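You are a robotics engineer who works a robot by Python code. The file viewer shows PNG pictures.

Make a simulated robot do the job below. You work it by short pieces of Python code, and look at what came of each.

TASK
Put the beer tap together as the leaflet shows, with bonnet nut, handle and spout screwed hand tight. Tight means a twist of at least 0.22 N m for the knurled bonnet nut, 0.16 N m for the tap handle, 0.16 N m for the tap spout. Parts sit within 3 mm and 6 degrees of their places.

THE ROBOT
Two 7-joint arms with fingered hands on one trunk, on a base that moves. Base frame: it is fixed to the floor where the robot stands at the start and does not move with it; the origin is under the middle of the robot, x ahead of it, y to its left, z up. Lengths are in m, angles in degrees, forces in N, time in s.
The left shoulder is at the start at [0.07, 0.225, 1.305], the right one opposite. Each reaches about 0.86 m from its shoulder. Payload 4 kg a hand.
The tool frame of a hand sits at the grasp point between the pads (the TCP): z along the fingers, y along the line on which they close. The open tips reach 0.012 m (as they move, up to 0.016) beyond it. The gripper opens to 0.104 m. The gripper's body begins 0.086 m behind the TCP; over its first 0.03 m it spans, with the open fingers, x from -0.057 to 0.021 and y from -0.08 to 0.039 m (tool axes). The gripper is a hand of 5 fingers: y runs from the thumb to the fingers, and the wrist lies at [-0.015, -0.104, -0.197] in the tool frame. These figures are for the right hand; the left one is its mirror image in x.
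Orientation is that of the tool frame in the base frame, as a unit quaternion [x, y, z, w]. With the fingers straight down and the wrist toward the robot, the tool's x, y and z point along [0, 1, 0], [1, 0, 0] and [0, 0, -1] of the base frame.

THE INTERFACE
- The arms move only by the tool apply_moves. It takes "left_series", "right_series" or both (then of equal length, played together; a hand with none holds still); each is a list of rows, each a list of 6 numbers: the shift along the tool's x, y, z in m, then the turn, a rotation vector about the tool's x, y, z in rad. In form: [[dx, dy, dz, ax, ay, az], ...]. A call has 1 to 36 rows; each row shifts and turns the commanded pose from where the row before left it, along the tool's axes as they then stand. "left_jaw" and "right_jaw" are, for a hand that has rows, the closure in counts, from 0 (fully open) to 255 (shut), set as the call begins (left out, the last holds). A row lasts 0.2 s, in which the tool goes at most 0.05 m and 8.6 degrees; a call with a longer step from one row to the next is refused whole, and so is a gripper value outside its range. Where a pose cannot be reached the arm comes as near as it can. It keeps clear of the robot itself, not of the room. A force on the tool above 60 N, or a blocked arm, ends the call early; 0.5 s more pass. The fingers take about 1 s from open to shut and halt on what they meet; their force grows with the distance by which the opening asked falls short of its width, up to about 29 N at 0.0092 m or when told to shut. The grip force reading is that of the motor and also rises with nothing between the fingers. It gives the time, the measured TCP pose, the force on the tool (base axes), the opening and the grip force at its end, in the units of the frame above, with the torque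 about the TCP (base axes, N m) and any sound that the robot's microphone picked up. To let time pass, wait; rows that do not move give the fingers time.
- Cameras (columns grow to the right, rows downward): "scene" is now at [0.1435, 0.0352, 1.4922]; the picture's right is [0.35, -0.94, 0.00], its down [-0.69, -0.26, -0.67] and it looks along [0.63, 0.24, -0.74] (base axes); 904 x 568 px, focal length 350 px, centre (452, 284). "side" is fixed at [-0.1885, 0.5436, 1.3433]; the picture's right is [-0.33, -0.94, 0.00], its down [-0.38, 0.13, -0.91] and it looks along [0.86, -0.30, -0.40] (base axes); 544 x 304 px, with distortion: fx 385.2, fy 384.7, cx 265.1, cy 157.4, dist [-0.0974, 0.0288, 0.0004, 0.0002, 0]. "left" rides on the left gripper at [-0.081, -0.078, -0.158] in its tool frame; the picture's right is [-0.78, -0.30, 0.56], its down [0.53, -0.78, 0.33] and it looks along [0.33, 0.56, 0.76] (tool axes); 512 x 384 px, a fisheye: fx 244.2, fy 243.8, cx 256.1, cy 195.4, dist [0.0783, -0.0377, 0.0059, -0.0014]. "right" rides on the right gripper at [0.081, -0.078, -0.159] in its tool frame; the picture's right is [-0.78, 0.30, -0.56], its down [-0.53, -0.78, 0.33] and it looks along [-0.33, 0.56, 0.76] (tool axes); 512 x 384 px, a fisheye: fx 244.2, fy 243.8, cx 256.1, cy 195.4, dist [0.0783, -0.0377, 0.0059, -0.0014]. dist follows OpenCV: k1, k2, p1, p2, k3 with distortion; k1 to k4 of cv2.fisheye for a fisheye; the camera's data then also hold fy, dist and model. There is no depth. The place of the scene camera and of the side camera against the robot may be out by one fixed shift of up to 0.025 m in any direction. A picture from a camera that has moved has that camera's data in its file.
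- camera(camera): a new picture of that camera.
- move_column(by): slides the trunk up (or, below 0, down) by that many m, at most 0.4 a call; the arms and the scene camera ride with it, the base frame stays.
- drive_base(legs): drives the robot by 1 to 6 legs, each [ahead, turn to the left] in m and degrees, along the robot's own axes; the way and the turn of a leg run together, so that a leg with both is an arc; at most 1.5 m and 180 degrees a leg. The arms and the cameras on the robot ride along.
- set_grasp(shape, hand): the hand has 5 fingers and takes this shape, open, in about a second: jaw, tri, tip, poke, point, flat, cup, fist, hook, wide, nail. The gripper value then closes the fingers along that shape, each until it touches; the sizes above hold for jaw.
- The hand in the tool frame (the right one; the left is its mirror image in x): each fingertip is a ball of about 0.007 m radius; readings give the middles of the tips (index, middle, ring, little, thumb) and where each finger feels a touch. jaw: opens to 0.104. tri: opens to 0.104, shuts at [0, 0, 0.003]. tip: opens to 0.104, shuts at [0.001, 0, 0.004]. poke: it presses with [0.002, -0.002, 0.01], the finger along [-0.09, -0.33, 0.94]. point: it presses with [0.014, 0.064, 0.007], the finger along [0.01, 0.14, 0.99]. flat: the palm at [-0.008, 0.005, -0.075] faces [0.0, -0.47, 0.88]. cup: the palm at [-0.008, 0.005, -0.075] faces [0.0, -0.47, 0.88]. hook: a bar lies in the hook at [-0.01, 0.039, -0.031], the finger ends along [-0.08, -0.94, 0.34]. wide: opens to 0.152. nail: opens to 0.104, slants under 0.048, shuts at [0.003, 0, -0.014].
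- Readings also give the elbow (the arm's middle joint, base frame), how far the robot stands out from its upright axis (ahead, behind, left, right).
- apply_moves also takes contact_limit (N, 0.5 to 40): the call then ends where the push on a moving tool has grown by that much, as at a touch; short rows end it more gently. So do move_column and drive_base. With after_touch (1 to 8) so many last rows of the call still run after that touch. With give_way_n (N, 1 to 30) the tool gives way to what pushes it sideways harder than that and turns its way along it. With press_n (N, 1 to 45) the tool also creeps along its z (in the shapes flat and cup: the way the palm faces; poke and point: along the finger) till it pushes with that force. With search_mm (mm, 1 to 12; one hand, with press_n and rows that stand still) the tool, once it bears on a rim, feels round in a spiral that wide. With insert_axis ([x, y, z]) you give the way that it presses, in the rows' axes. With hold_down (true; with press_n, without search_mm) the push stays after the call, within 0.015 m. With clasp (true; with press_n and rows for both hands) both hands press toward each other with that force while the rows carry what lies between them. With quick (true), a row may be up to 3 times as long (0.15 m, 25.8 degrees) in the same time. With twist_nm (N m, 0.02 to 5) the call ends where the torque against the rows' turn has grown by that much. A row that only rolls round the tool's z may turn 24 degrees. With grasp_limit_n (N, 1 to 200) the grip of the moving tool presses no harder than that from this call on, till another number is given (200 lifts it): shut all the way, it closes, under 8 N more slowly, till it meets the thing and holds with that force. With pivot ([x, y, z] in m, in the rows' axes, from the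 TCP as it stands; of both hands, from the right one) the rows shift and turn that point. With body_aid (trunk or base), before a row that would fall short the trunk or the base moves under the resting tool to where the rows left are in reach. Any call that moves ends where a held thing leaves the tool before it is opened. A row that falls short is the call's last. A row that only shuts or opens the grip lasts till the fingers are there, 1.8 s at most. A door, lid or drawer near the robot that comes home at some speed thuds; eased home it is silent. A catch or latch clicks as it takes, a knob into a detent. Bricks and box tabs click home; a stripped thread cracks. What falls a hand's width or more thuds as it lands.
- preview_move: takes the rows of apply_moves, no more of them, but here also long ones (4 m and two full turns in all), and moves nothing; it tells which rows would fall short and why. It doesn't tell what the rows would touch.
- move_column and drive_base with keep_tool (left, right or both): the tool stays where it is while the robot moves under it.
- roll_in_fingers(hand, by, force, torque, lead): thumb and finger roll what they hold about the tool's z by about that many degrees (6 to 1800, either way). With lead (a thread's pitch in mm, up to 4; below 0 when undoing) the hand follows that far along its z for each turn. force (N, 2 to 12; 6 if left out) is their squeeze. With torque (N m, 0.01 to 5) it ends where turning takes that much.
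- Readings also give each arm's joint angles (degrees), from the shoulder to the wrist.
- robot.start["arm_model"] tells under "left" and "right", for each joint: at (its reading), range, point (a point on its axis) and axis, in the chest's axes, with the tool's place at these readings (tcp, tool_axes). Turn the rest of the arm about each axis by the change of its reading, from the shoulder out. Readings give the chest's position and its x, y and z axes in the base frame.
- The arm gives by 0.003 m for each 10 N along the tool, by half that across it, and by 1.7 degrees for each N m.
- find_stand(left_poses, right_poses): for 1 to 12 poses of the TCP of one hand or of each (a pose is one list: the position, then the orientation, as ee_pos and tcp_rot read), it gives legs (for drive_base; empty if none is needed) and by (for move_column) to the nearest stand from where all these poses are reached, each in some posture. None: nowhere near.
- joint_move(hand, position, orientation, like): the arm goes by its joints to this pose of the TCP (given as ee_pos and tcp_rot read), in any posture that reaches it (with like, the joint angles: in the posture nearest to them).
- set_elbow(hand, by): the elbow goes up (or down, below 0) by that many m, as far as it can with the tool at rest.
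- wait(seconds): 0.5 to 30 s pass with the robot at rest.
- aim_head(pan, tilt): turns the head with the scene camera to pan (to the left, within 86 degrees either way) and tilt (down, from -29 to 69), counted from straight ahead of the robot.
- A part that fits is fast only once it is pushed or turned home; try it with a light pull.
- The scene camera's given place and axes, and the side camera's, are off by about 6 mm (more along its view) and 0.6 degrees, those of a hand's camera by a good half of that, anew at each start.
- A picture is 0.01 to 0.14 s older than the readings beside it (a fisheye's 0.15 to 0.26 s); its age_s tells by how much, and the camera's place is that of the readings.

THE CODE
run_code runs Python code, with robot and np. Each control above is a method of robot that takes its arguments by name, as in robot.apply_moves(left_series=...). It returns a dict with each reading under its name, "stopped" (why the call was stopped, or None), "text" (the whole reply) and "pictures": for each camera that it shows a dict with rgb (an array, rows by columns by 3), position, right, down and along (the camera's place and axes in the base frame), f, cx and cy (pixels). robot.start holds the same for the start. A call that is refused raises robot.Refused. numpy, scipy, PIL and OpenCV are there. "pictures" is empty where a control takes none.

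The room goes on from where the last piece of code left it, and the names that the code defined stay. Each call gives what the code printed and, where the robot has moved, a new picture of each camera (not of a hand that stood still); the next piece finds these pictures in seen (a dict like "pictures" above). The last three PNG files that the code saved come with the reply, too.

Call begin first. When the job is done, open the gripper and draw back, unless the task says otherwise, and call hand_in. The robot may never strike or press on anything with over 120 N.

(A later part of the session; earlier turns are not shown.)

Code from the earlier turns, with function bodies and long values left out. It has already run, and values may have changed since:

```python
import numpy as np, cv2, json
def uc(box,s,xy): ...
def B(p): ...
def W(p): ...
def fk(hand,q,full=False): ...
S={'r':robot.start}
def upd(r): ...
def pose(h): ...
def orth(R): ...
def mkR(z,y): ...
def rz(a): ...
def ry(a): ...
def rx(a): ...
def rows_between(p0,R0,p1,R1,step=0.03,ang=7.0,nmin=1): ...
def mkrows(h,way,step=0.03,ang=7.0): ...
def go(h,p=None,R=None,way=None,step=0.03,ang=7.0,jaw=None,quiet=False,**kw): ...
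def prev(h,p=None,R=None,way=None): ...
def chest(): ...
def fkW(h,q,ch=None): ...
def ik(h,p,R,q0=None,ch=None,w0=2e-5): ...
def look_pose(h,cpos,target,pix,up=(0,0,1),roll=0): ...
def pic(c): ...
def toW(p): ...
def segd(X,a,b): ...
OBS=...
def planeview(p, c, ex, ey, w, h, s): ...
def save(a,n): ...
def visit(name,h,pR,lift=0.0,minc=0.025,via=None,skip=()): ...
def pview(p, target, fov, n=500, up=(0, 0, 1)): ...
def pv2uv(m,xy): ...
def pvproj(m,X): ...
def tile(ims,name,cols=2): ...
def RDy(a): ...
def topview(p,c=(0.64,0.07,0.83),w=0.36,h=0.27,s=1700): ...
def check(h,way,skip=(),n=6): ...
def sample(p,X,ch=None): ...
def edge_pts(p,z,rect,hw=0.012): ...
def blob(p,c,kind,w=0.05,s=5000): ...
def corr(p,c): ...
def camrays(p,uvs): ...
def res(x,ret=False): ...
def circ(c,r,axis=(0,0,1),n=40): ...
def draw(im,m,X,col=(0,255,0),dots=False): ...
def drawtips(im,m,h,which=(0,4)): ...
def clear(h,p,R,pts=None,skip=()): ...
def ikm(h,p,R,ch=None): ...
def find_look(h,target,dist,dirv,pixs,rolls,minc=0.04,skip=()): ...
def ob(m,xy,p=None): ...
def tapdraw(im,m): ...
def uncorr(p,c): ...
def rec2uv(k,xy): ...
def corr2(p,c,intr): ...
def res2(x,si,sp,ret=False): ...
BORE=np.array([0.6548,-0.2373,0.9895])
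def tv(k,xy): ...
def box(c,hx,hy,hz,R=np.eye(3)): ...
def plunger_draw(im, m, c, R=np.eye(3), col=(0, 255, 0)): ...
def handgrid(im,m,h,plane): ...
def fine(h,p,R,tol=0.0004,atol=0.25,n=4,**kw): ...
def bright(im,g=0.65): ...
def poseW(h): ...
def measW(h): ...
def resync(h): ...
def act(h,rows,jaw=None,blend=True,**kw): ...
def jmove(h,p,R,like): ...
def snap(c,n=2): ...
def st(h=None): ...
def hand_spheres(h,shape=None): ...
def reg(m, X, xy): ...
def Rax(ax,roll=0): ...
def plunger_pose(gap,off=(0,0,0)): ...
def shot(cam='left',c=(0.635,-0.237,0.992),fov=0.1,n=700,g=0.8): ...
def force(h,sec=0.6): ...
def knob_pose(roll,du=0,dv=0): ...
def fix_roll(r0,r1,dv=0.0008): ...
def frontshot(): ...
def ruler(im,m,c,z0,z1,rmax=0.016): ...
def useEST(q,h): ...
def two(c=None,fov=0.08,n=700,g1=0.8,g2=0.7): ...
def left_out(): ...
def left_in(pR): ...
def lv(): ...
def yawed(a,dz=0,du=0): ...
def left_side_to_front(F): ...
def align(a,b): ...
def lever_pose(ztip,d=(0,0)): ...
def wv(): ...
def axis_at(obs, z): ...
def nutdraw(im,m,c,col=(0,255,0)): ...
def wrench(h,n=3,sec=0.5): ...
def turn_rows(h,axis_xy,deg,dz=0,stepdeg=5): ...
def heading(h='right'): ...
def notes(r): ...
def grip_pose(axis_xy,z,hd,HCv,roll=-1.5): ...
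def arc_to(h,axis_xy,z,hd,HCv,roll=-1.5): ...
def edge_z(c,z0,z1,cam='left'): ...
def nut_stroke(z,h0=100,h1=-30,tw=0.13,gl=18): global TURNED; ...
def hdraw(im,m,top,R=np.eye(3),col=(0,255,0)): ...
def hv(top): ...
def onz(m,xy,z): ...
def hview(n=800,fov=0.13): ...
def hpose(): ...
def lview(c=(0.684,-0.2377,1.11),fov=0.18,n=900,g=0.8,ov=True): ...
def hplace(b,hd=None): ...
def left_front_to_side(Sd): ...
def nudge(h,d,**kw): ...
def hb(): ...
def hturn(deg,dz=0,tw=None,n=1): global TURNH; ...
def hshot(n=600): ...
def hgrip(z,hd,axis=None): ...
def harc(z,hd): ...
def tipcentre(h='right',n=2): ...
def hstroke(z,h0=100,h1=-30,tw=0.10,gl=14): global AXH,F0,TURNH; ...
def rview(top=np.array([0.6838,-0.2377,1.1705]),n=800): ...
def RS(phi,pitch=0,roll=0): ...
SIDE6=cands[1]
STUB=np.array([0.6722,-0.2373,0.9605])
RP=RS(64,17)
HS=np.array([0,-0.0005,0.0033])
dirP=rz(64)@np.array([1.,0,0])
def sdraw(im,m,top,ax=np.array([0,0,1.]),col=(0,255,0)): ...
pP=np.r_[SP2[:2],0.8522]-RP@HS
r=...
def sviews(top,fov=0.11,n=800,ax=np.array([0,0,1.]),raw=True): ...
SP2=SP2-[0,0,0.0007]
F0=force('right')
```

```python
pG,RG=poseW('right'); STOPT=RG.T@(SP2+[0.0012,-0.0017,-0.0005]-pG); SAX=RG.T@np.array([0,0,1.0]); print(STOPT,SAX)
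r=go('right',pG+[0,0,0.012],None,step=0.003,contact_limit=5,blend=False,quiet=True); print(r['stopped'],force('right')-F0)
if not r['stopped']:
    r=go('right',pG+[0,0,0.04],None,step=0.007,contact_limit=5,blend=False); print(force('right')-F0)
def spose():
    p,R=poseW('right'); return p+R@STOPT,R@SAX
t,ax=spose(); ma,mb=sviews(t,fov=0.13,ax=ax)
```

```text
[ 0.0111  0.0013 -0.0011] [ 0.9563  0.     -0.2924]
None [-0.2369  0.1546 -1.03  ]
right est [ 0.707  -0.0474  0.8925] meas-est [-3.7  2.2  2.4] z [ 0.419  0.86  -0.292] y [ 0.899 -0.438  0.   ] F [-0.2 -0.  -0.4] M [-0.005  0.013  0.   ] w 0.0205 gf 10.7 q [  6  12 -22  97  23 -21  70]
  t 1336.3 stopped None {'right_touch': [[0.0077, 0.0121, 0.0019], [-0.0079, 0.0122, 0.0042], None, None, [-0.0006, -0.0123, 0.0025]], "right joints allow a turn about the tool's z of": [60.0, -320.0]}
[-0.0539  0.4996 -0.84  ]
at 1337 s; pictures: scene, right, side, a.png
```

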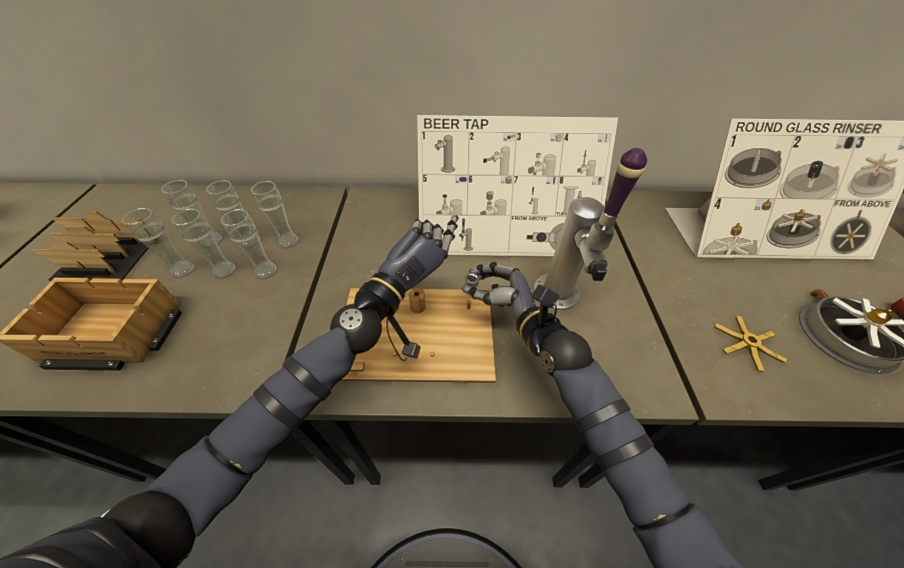

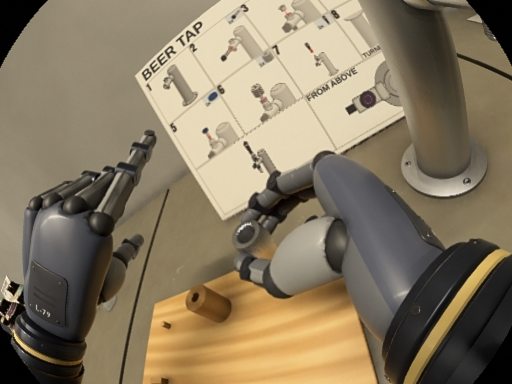

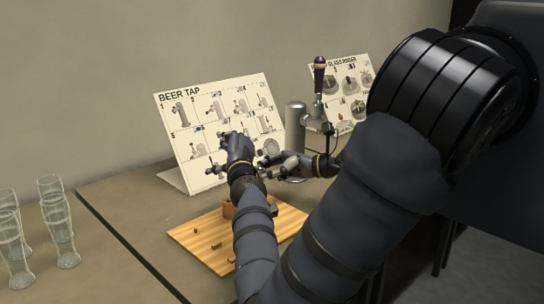

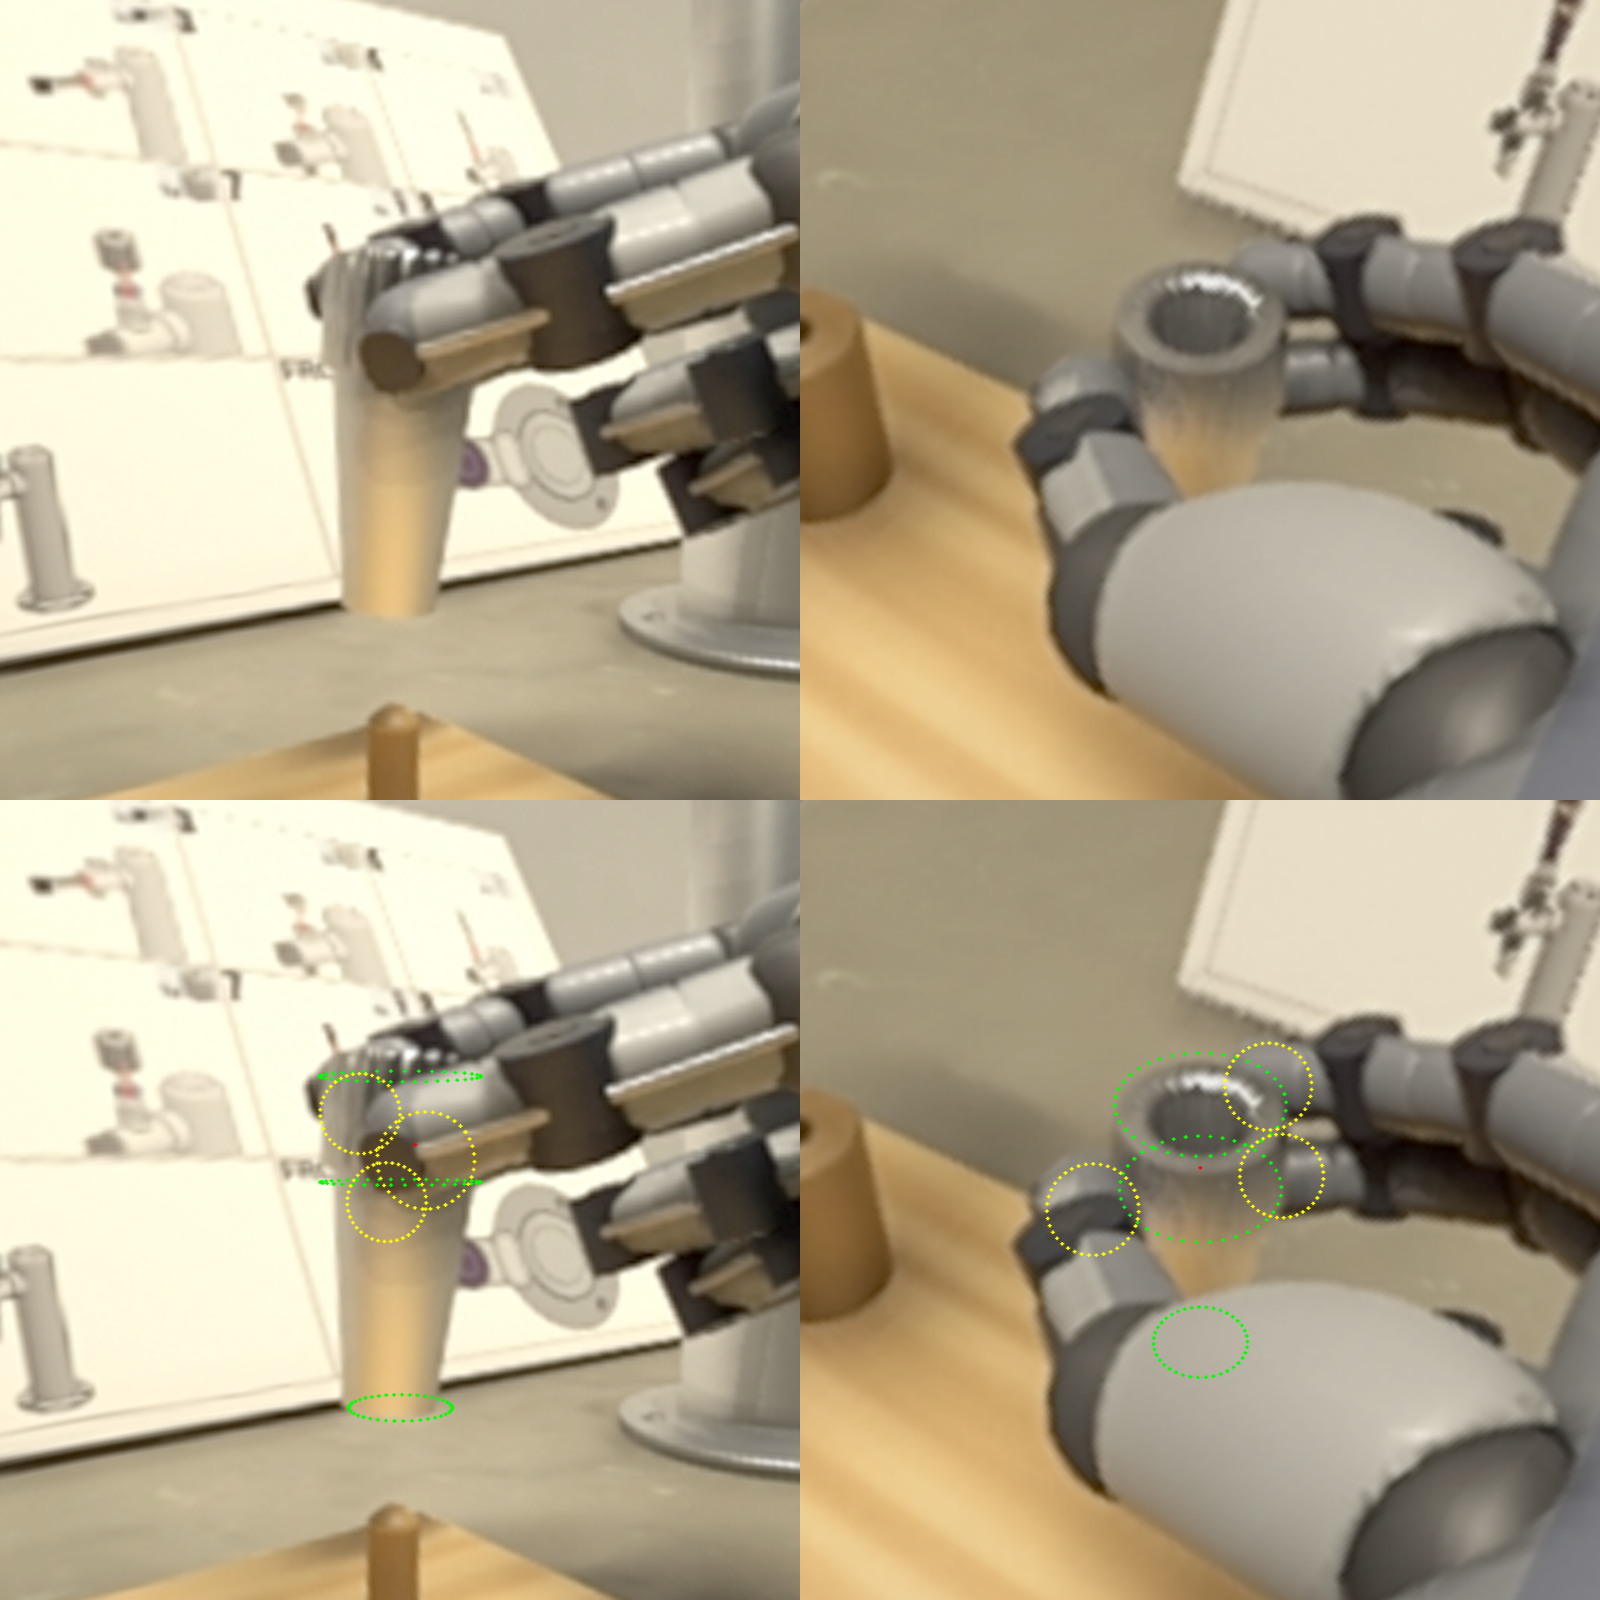

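```python
resync('right'); OBS['spout']=((0.7055,-0.0435,0.81),(0.7055,-0.0435,0.832),0.005); OBS['stub']=((0.6722,-0.2373,0.99),(0.6722,-0.2373,0.9685),0.008)
STOPT=STOPT+SAX*(-0.001)
def splace(top,phi):
    R=RS(phi,17); R=align(R@SAX,[0,0,1])@R; return np.array(top)-R@STOPT,R
def phi_now():
    R=poseW('right')[1]; return np.degrees(np.arctan2(R[0,1],-R[1,1]))
for ph in (0,20,40,60,80,90,100):
    for z in (0.9405,0.968):
        p,R=splace(np.r_[STUB[:2],z],ph); print(ph,z,clear('right',p,R,skip=('other','stub')),end=' ')
    print()
p,R=poseW('right')
way=[(p+[-0.03,-0.03,0.01],None),splace((0.63,-0.16,0.92),60),splace((0.655,-0.2373,0.925),70),splace(np.r_[STUB[:2],0.93],80),splace(np.r_[STUB[:2],0.9355],80)]
c=check('right',way)
```

```text
0 0.9405 {'knob': 0.024, 'faucet': 0.026, 'column': 0.047, 'neck': 0.055} 0 0.968 {'faucet': 0.004, 'knob': 0.011, 'neck': 0.03, 'stem': 0.043} 
20 0.9405 {'knob': 0.025, 'faucet': 0.027, 'column': 0.041, 'neck': 0.054} 20 0.968 {'faucet': 0.003, 'knob': 0.004, 'neck': 0.029, 'column': 0.041} 
40 0.9405 {'knob': 0.024, 'faucet': 0.027, 'column': 0.037, 'neck': 0.053} 40 0.968 {'knob': -0.002, 'faucet': 0.001, 'neck': 0.027, 'column': 0.037} 
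60 0.9405 {'knob': 0.024, 'faucet': 0.025, 'column': 0.034, 'neck': 0.051} 60 0.968 {'knob': -0.003, 'faucet': -0.0, 'neck': 0.025, 'column': 0.034} 
80 0.9405 {'faucet': 0.023, 'knob': 0.026, 'column': 0.027, 'neck': 0.05} 80 0.968 {'faucet': -0.002, 'knob': 0.002, 'neck': 0.024, 'column': 0.027} 
90 0.9405 {'faucet': 0.022, 'column': 0.022, 'knob': 0.028, 'neck': 0.05} 90 0.968 {'faucet': -0.004, 'knob': 0.005, 'column': 0.022, 'neck': 0.024} 
100 0.9405 {'column': 0.015, 'faucet': 0.021, 'knob': 0.03, 'neck': 0.05} 100 0.968 {'faucet': -0.006, 'knob': 0.008, 'column': 0.015, 'neck': 0.023} 
clearance {'knob': 0.019, 'stub': 0.021, 'column': 0.027, 'faucet': 0.028} reach ok
at 1337 s; pictures: scene, side
```

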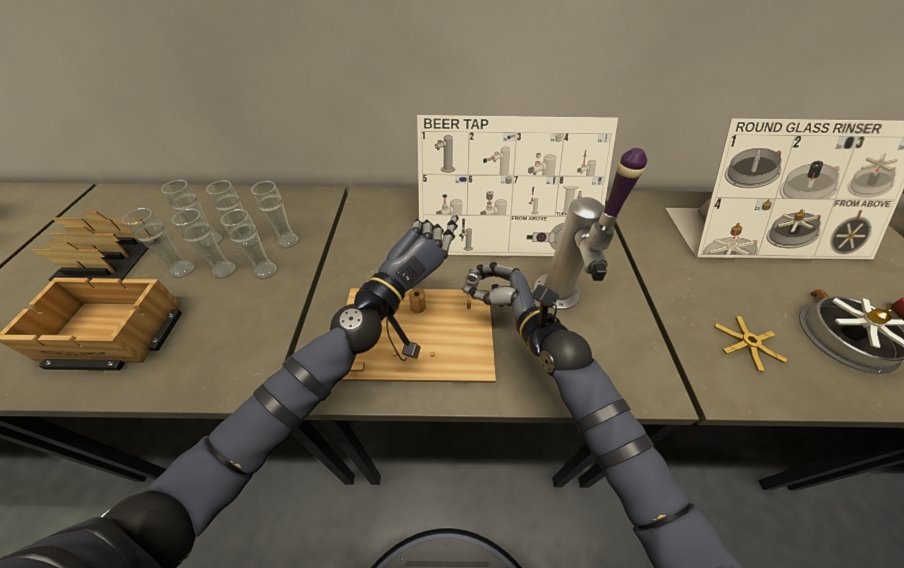

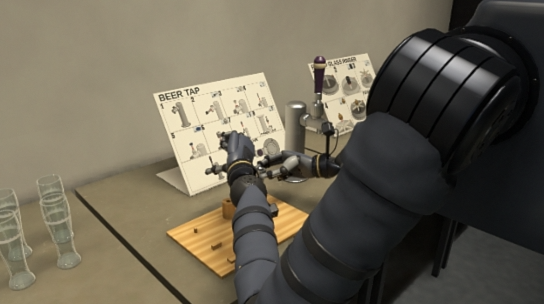

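```python
go('right',way=way,step=0.015,ang=5); F0=force('right')
p0,R0=poseW('left'); way=[(p0+[-0.02,0.0,0.07],None),(SIDE6[0]+[-0.03,0.10,0.04],SIDE6[1]),SIDE6]
assert check('left',way)>0.03; go('left',way=way,quiet=True); force('left')
def stubdraw(im,m):
    draw(im,m,circ(STUB,0.008),(255,0,0),True); draw(im,m,circ(BORE,0.0155,(1,0,0)),(255,0,0),True)
def tviews(fov=0.1,n=800,c=None):
    t,ax=spose(); c=np.r_[STUB[:2],0.94] if c is None else c
    a,ma=shot('left',c,fov,n,0.6); b,mb=pview(useEST(snap('right',3),'right'),c,fov,n); b=bright(b,0.7)
    a2=a.copy(); b2=b.copy()
    for im,m in ((a2,ma),(b2,mb)): sdraw(im,m,t,ax); stubdraw(im,m)
    tile([a,b,a2,b2],'a.png'); return ma,mb
ma,mb=tviews(0.11)
```

```text
right est [ 0.672  -0.239   0.9249] meas-est [ 0.9  0.1 -0.4] z [ 0.167  0.94  -0.298] y [ 0.984 -0.176 -0.001] F [-0.1 -0.9 -0.9] M [-0.009  0.004  0.01 ] w 0.0191 gf 10.7 q [ 45  66 -80  91  32  20 112]
  t 1341.3 stopped None {'right_touch': [[0.0085, 0.0131, 0.0025], [-0.007, 0.0124, 0.0036], None, None, [-0.0007, -0.014, 0.0029]], "right joints allow a turn about the tool's z of": [40.0, -100.0]}
clearance {'column': 0.042, 'handle': 0.048, 'stem': 0.064, 'table': 0.067} reach ok
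at 1346 s; pictures: scene, right, left, side, a.png
```

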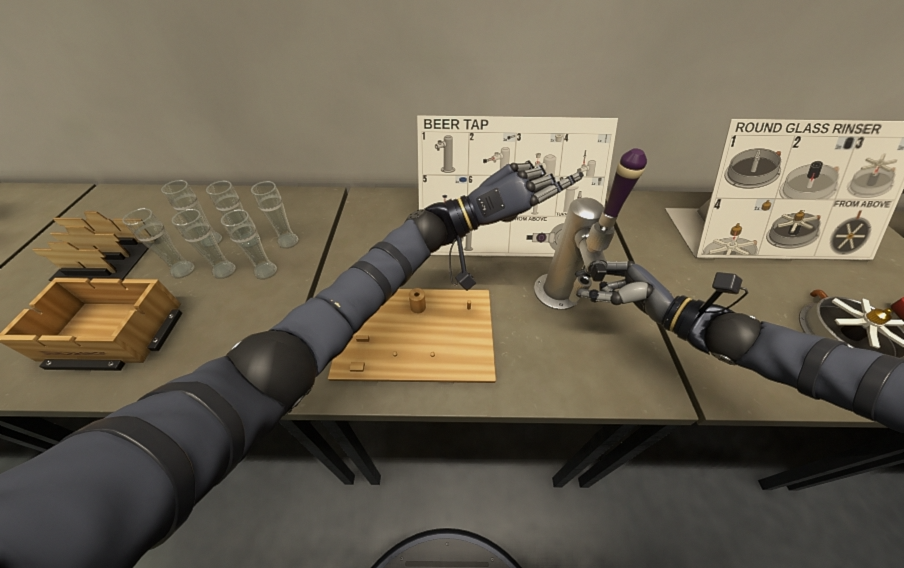

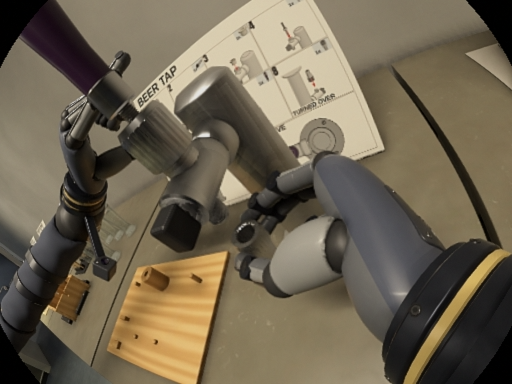

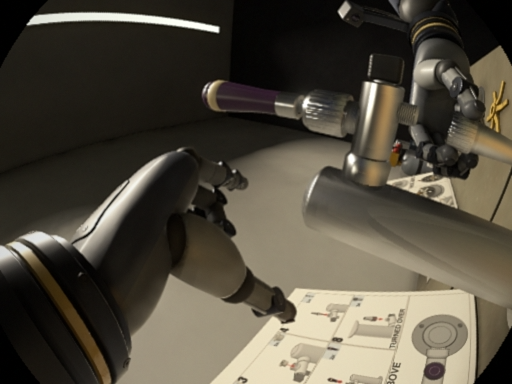

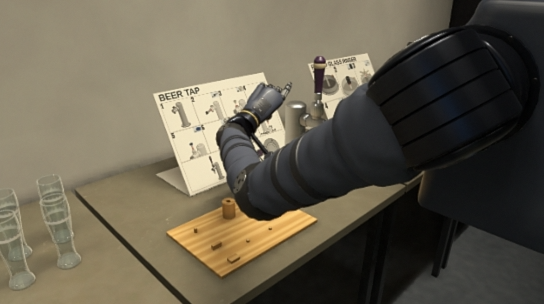

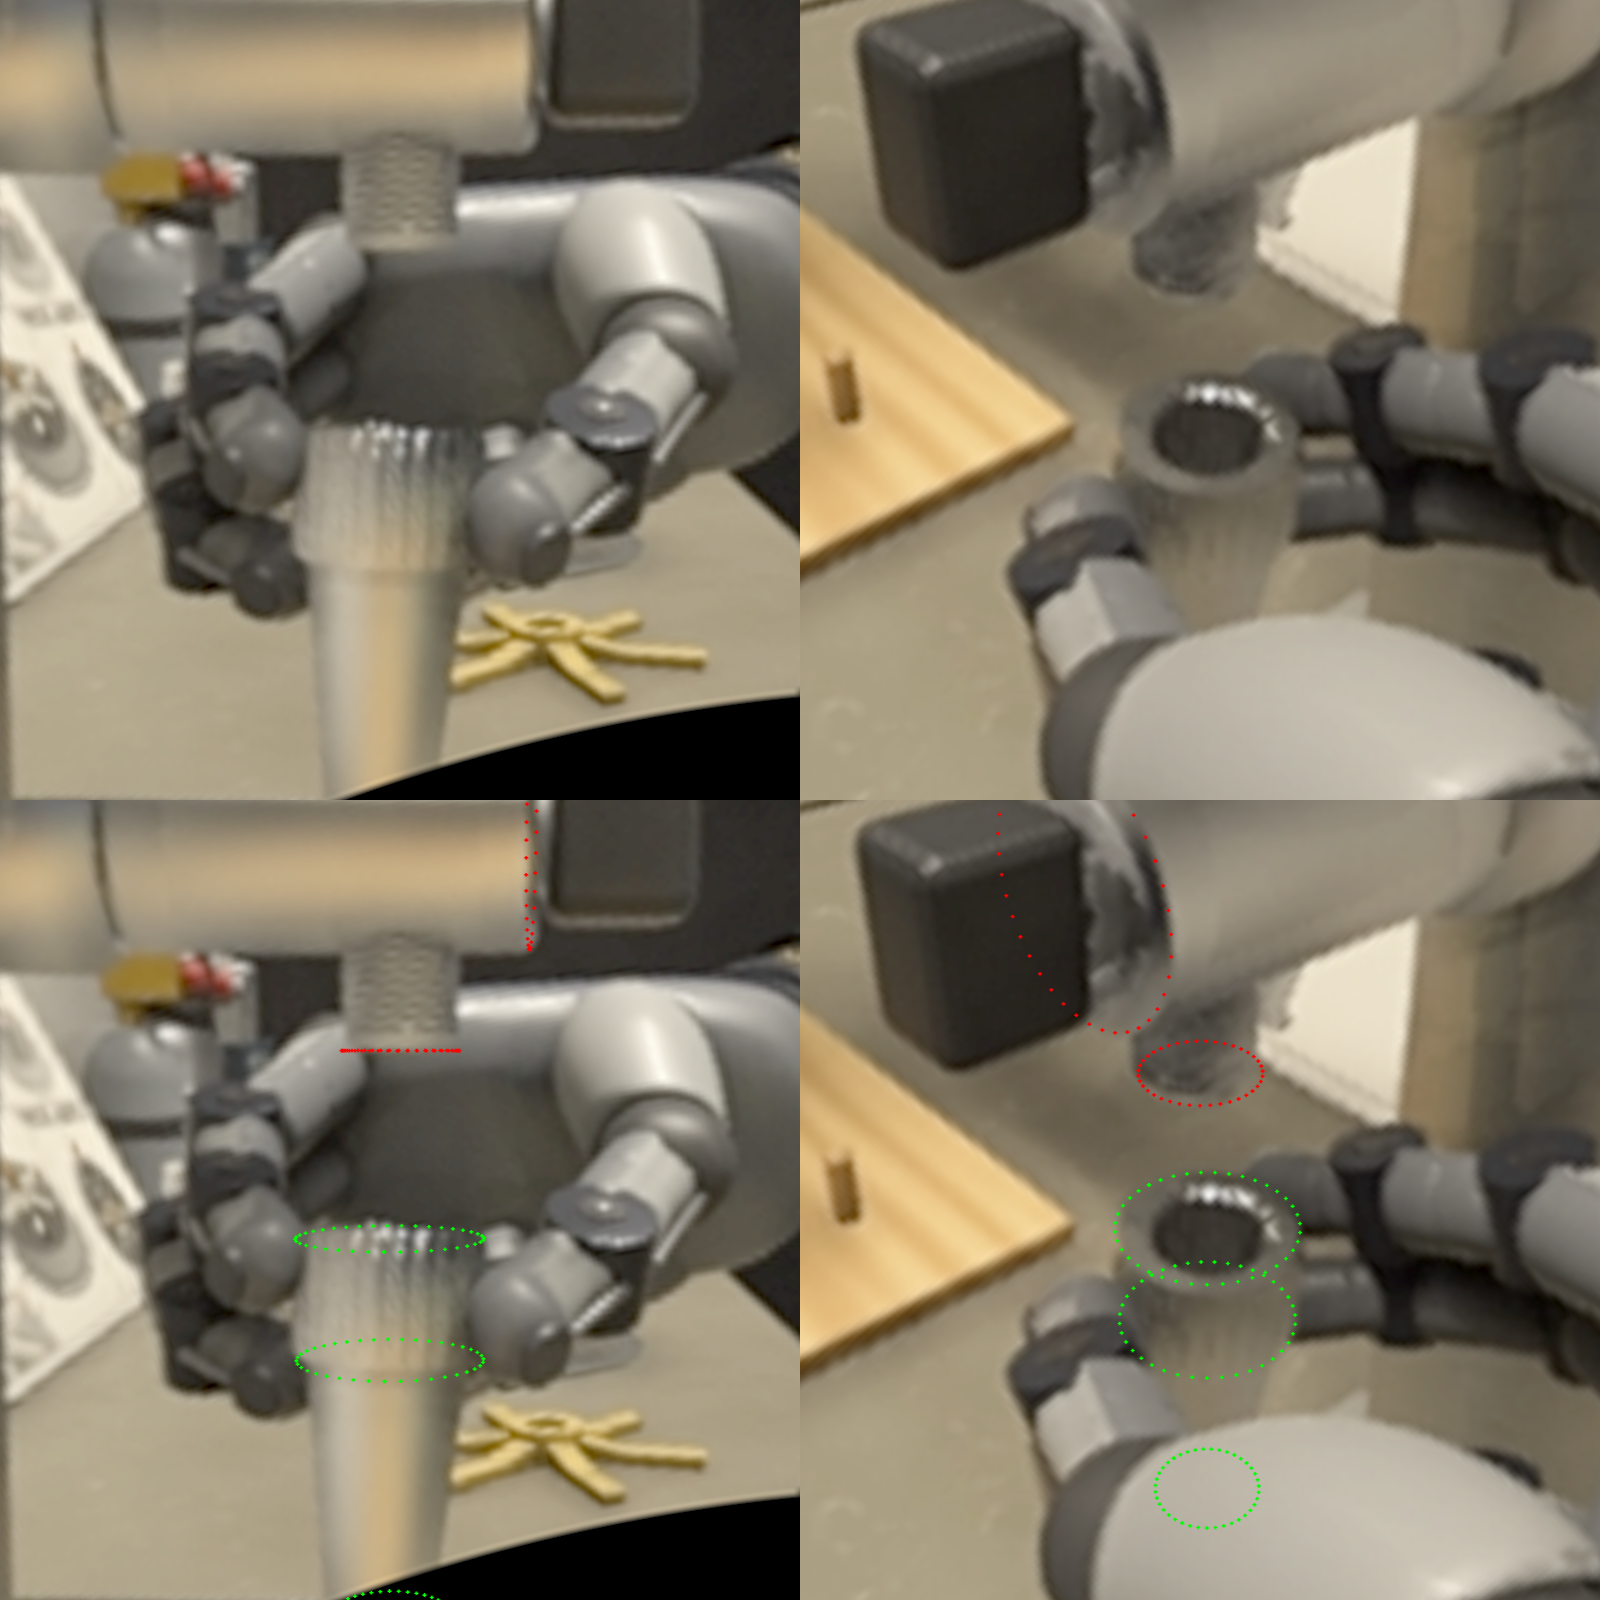

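```python
for pix,roll,cp in (((385,110),70,(0.664,-0.035,0.955)),((385,110),80,(0.664,-0.035,0.955)),((380,90),80,(0.664,-0.035,0.955)),((385,110),90,(0.664,-0.035,0.955))):
    c=look_pose('left',cp,STUB,pix,roll=roll); q,e,pts=ik('left',*c); print(pix,roll,c[0],round(e,4),clear('left',*c,pts))
print(W(S['r']['right_elbow']))
way=[splace(np.r_[STUB[:2],0.9355],ph) for ph in (60,40,20,0,-10)]+[splace(np.r_[STUB[:2],0.9355],ph) for ph in (20,50,80,100)]
print(check('right',way))
```

```text
(385, 110) 70 [ 0.7836 -0.1757  1.0195] 0.0 {'column': 0.011, 'handle': 0.047, 'faucet': 0.053, 'neck': 0.054}
(385, 110) 80 [ 0.7714 -0.1757  1.0383] 0.0 {'column': 0.025, 'handle': 0.03, 'stem': 0.041, 'neck': 0.047}
(380, 90) 80 [ 0.7821 -0.1693  1.0343] 0.0 {'column': 0.021, 'handle': 0.042, 'stem': 0.053, 'neck': 0.054}
(385, 110) 90 [ 0.7561 -0.1759  1.0547] 0.0 {'handle': 0.013, 'stem': 0.029, 'column': 0.042, 'neck': 0.042}
[ 0.2959 -0.5189  1.1322]
clearance {'column': 0.015, 'stub': 0.022, 'knob': 0.024, 'faucet': 0.025} reach ok
0.015
at 1346 s; pictures: scene, side
```

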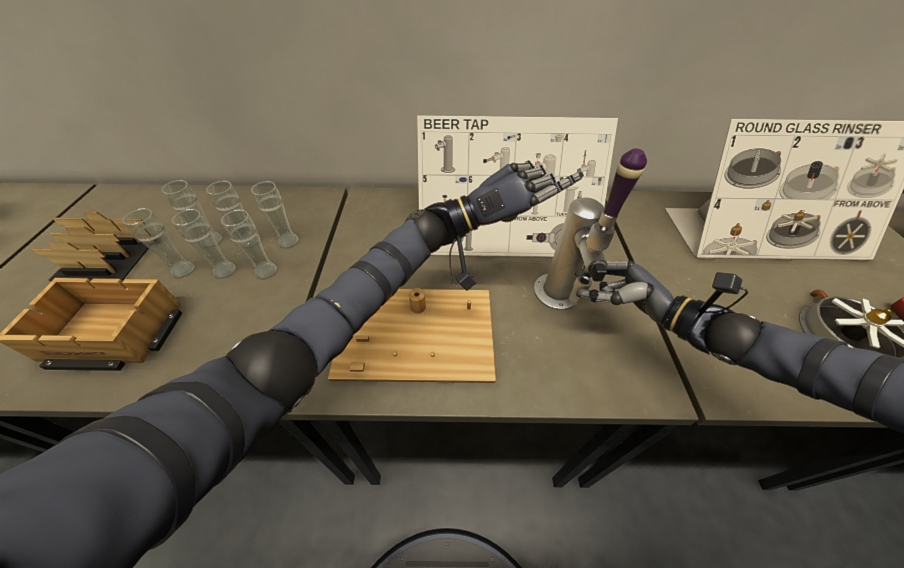

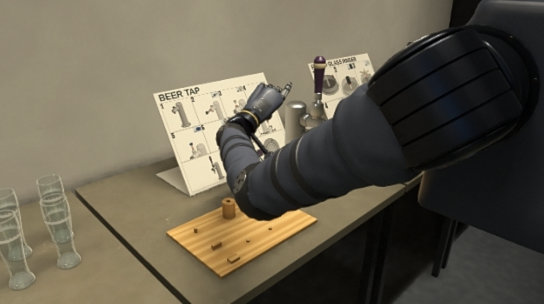

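```python
p,R=poseW('right'); ph=phi_now(); zh=rz(ph)@np.array([1.,0,0]); yh=rz(ph)@np.array([0,-1.,0])
ax=R@SAX-0.0244*yh-0.028*zh; SAX=R.T@(ax/np.linalg.norm(ax))
go('right',*splace(np.r_[STUB[:2],0.9495],85),step=0.005,ang=3); force('right')
ma,mb=tviews(0.10,c=np.r_[STUB[:2],0.935])
```

```text
right est [ 0.6704 -0.2393  0.9392] meas-est [-0.1  0.4 -0.6] z [ 0.078  0.945 -0.317] y [ 0.996 -0.09  -0.023] F [-0.5  0.2 -0.9] M [0.004 0.009 0.02 ] w 0.0187 gf 11.6 q [ 56  67 -90  90  22  24 124]
  t 1347.1 stopped None {'right_touch': [[0.0076, 0.0128, 0.0022], [-0.0081, 0.0123, 0.0055], None, None, [0.0004, -0.0115, 0.0029]], "right joints allow a turn about the tool's z of": [30.0, -100.0]}
at 1348 s; pictures: scene, right, side, a.png
```

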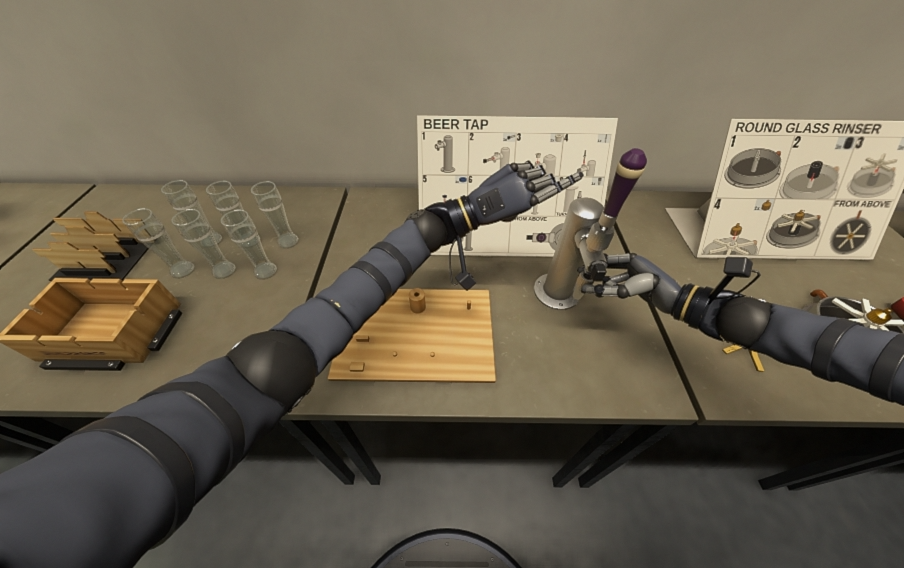

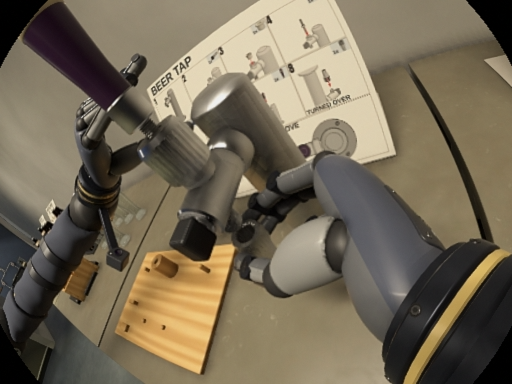

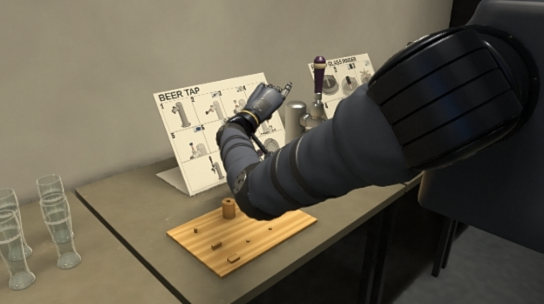

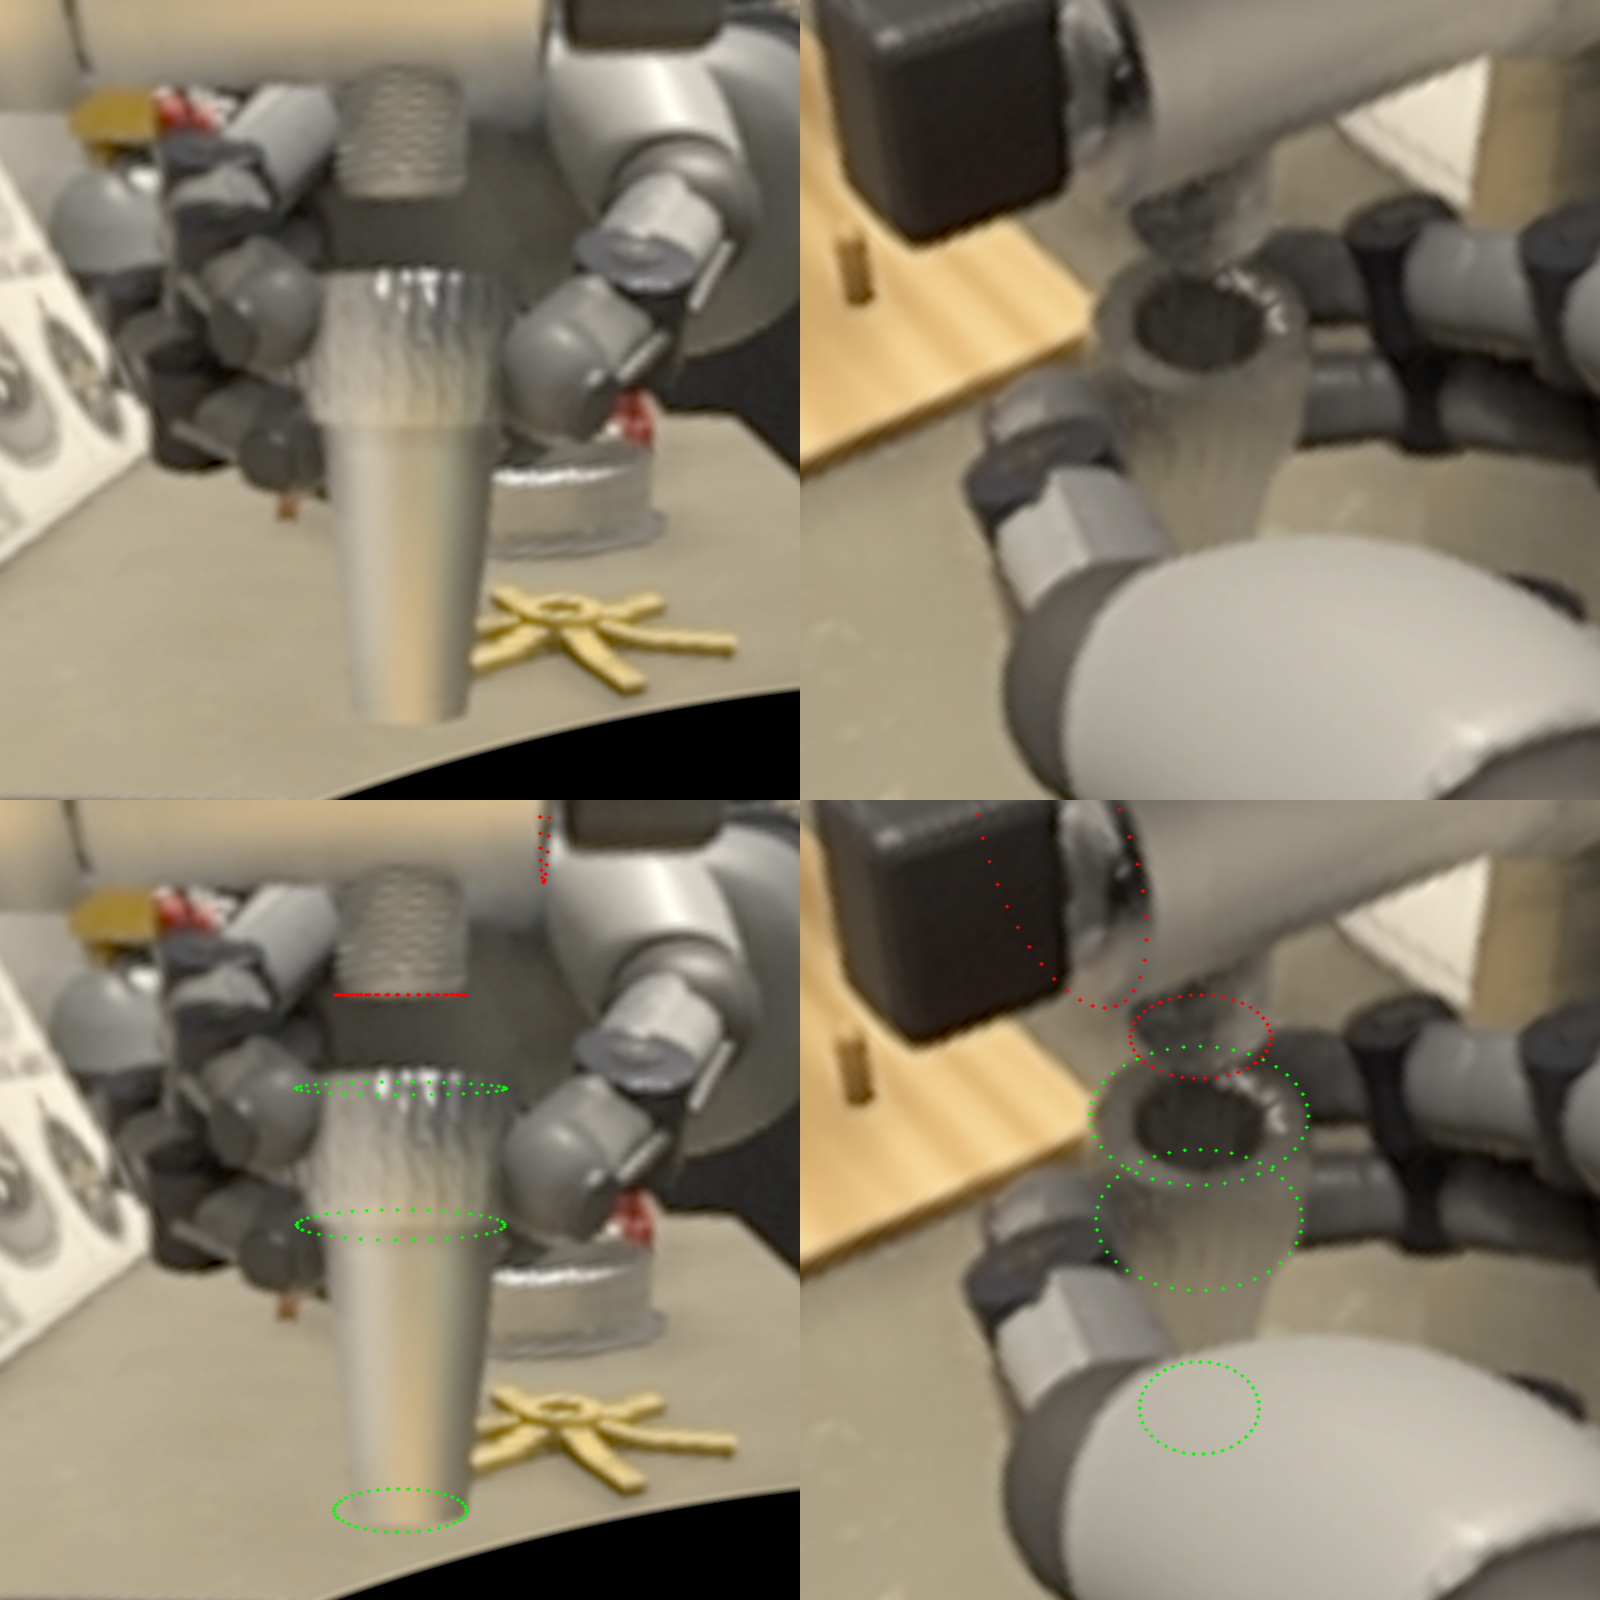

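```python
p,R=poseW('right'); STOPT=STOPT+R.T@np.array([-0.0009,-0.0018,0.0013])
way=[splace(np.r_[STUB[:2],0.951],ph) for ph in (70,50,30,10,-5)]
assert check('right',way,skip=('stub',))>0.008
go('right',way=way,ang=5); F0=force('right',1.0); print(W(S['r']['right_elbow']))
ma,mb=tviews(0.10,c=np.r_[STUB[:2],0.935])
```

```text
clearance {'faucet': 0.014, 'knob': 0.014, 'column': 0.027, 'neck': 0.042} reach ok
right est [ 0.6714 -0.2356  0.9404] meas-est [-0.3  0.7  0.6] z [ 0.944 -0.074 -0.321] y [-0.087 -0.996 -0.026] F [-0.5  0.7 -0.7] M [ 0.    0.   -0.02] w 0.0173 gf 11.0 q [  2   4 -24 109 -62 -76 145]
  t 1352.4 stopped None {'right_touch': [[0.0083, 0.0128, 0.0017], [-0.0055, 0.012, 0.0044], None, None, [-0.0005, -0.0132, 0.0024]], "right joints allow a turn about the tool's z of": [40.0, -360.0]}
[ 0.2182 -0.2432  0.9112]
at 1353 s; pictures: scene, right, side, a.png
```

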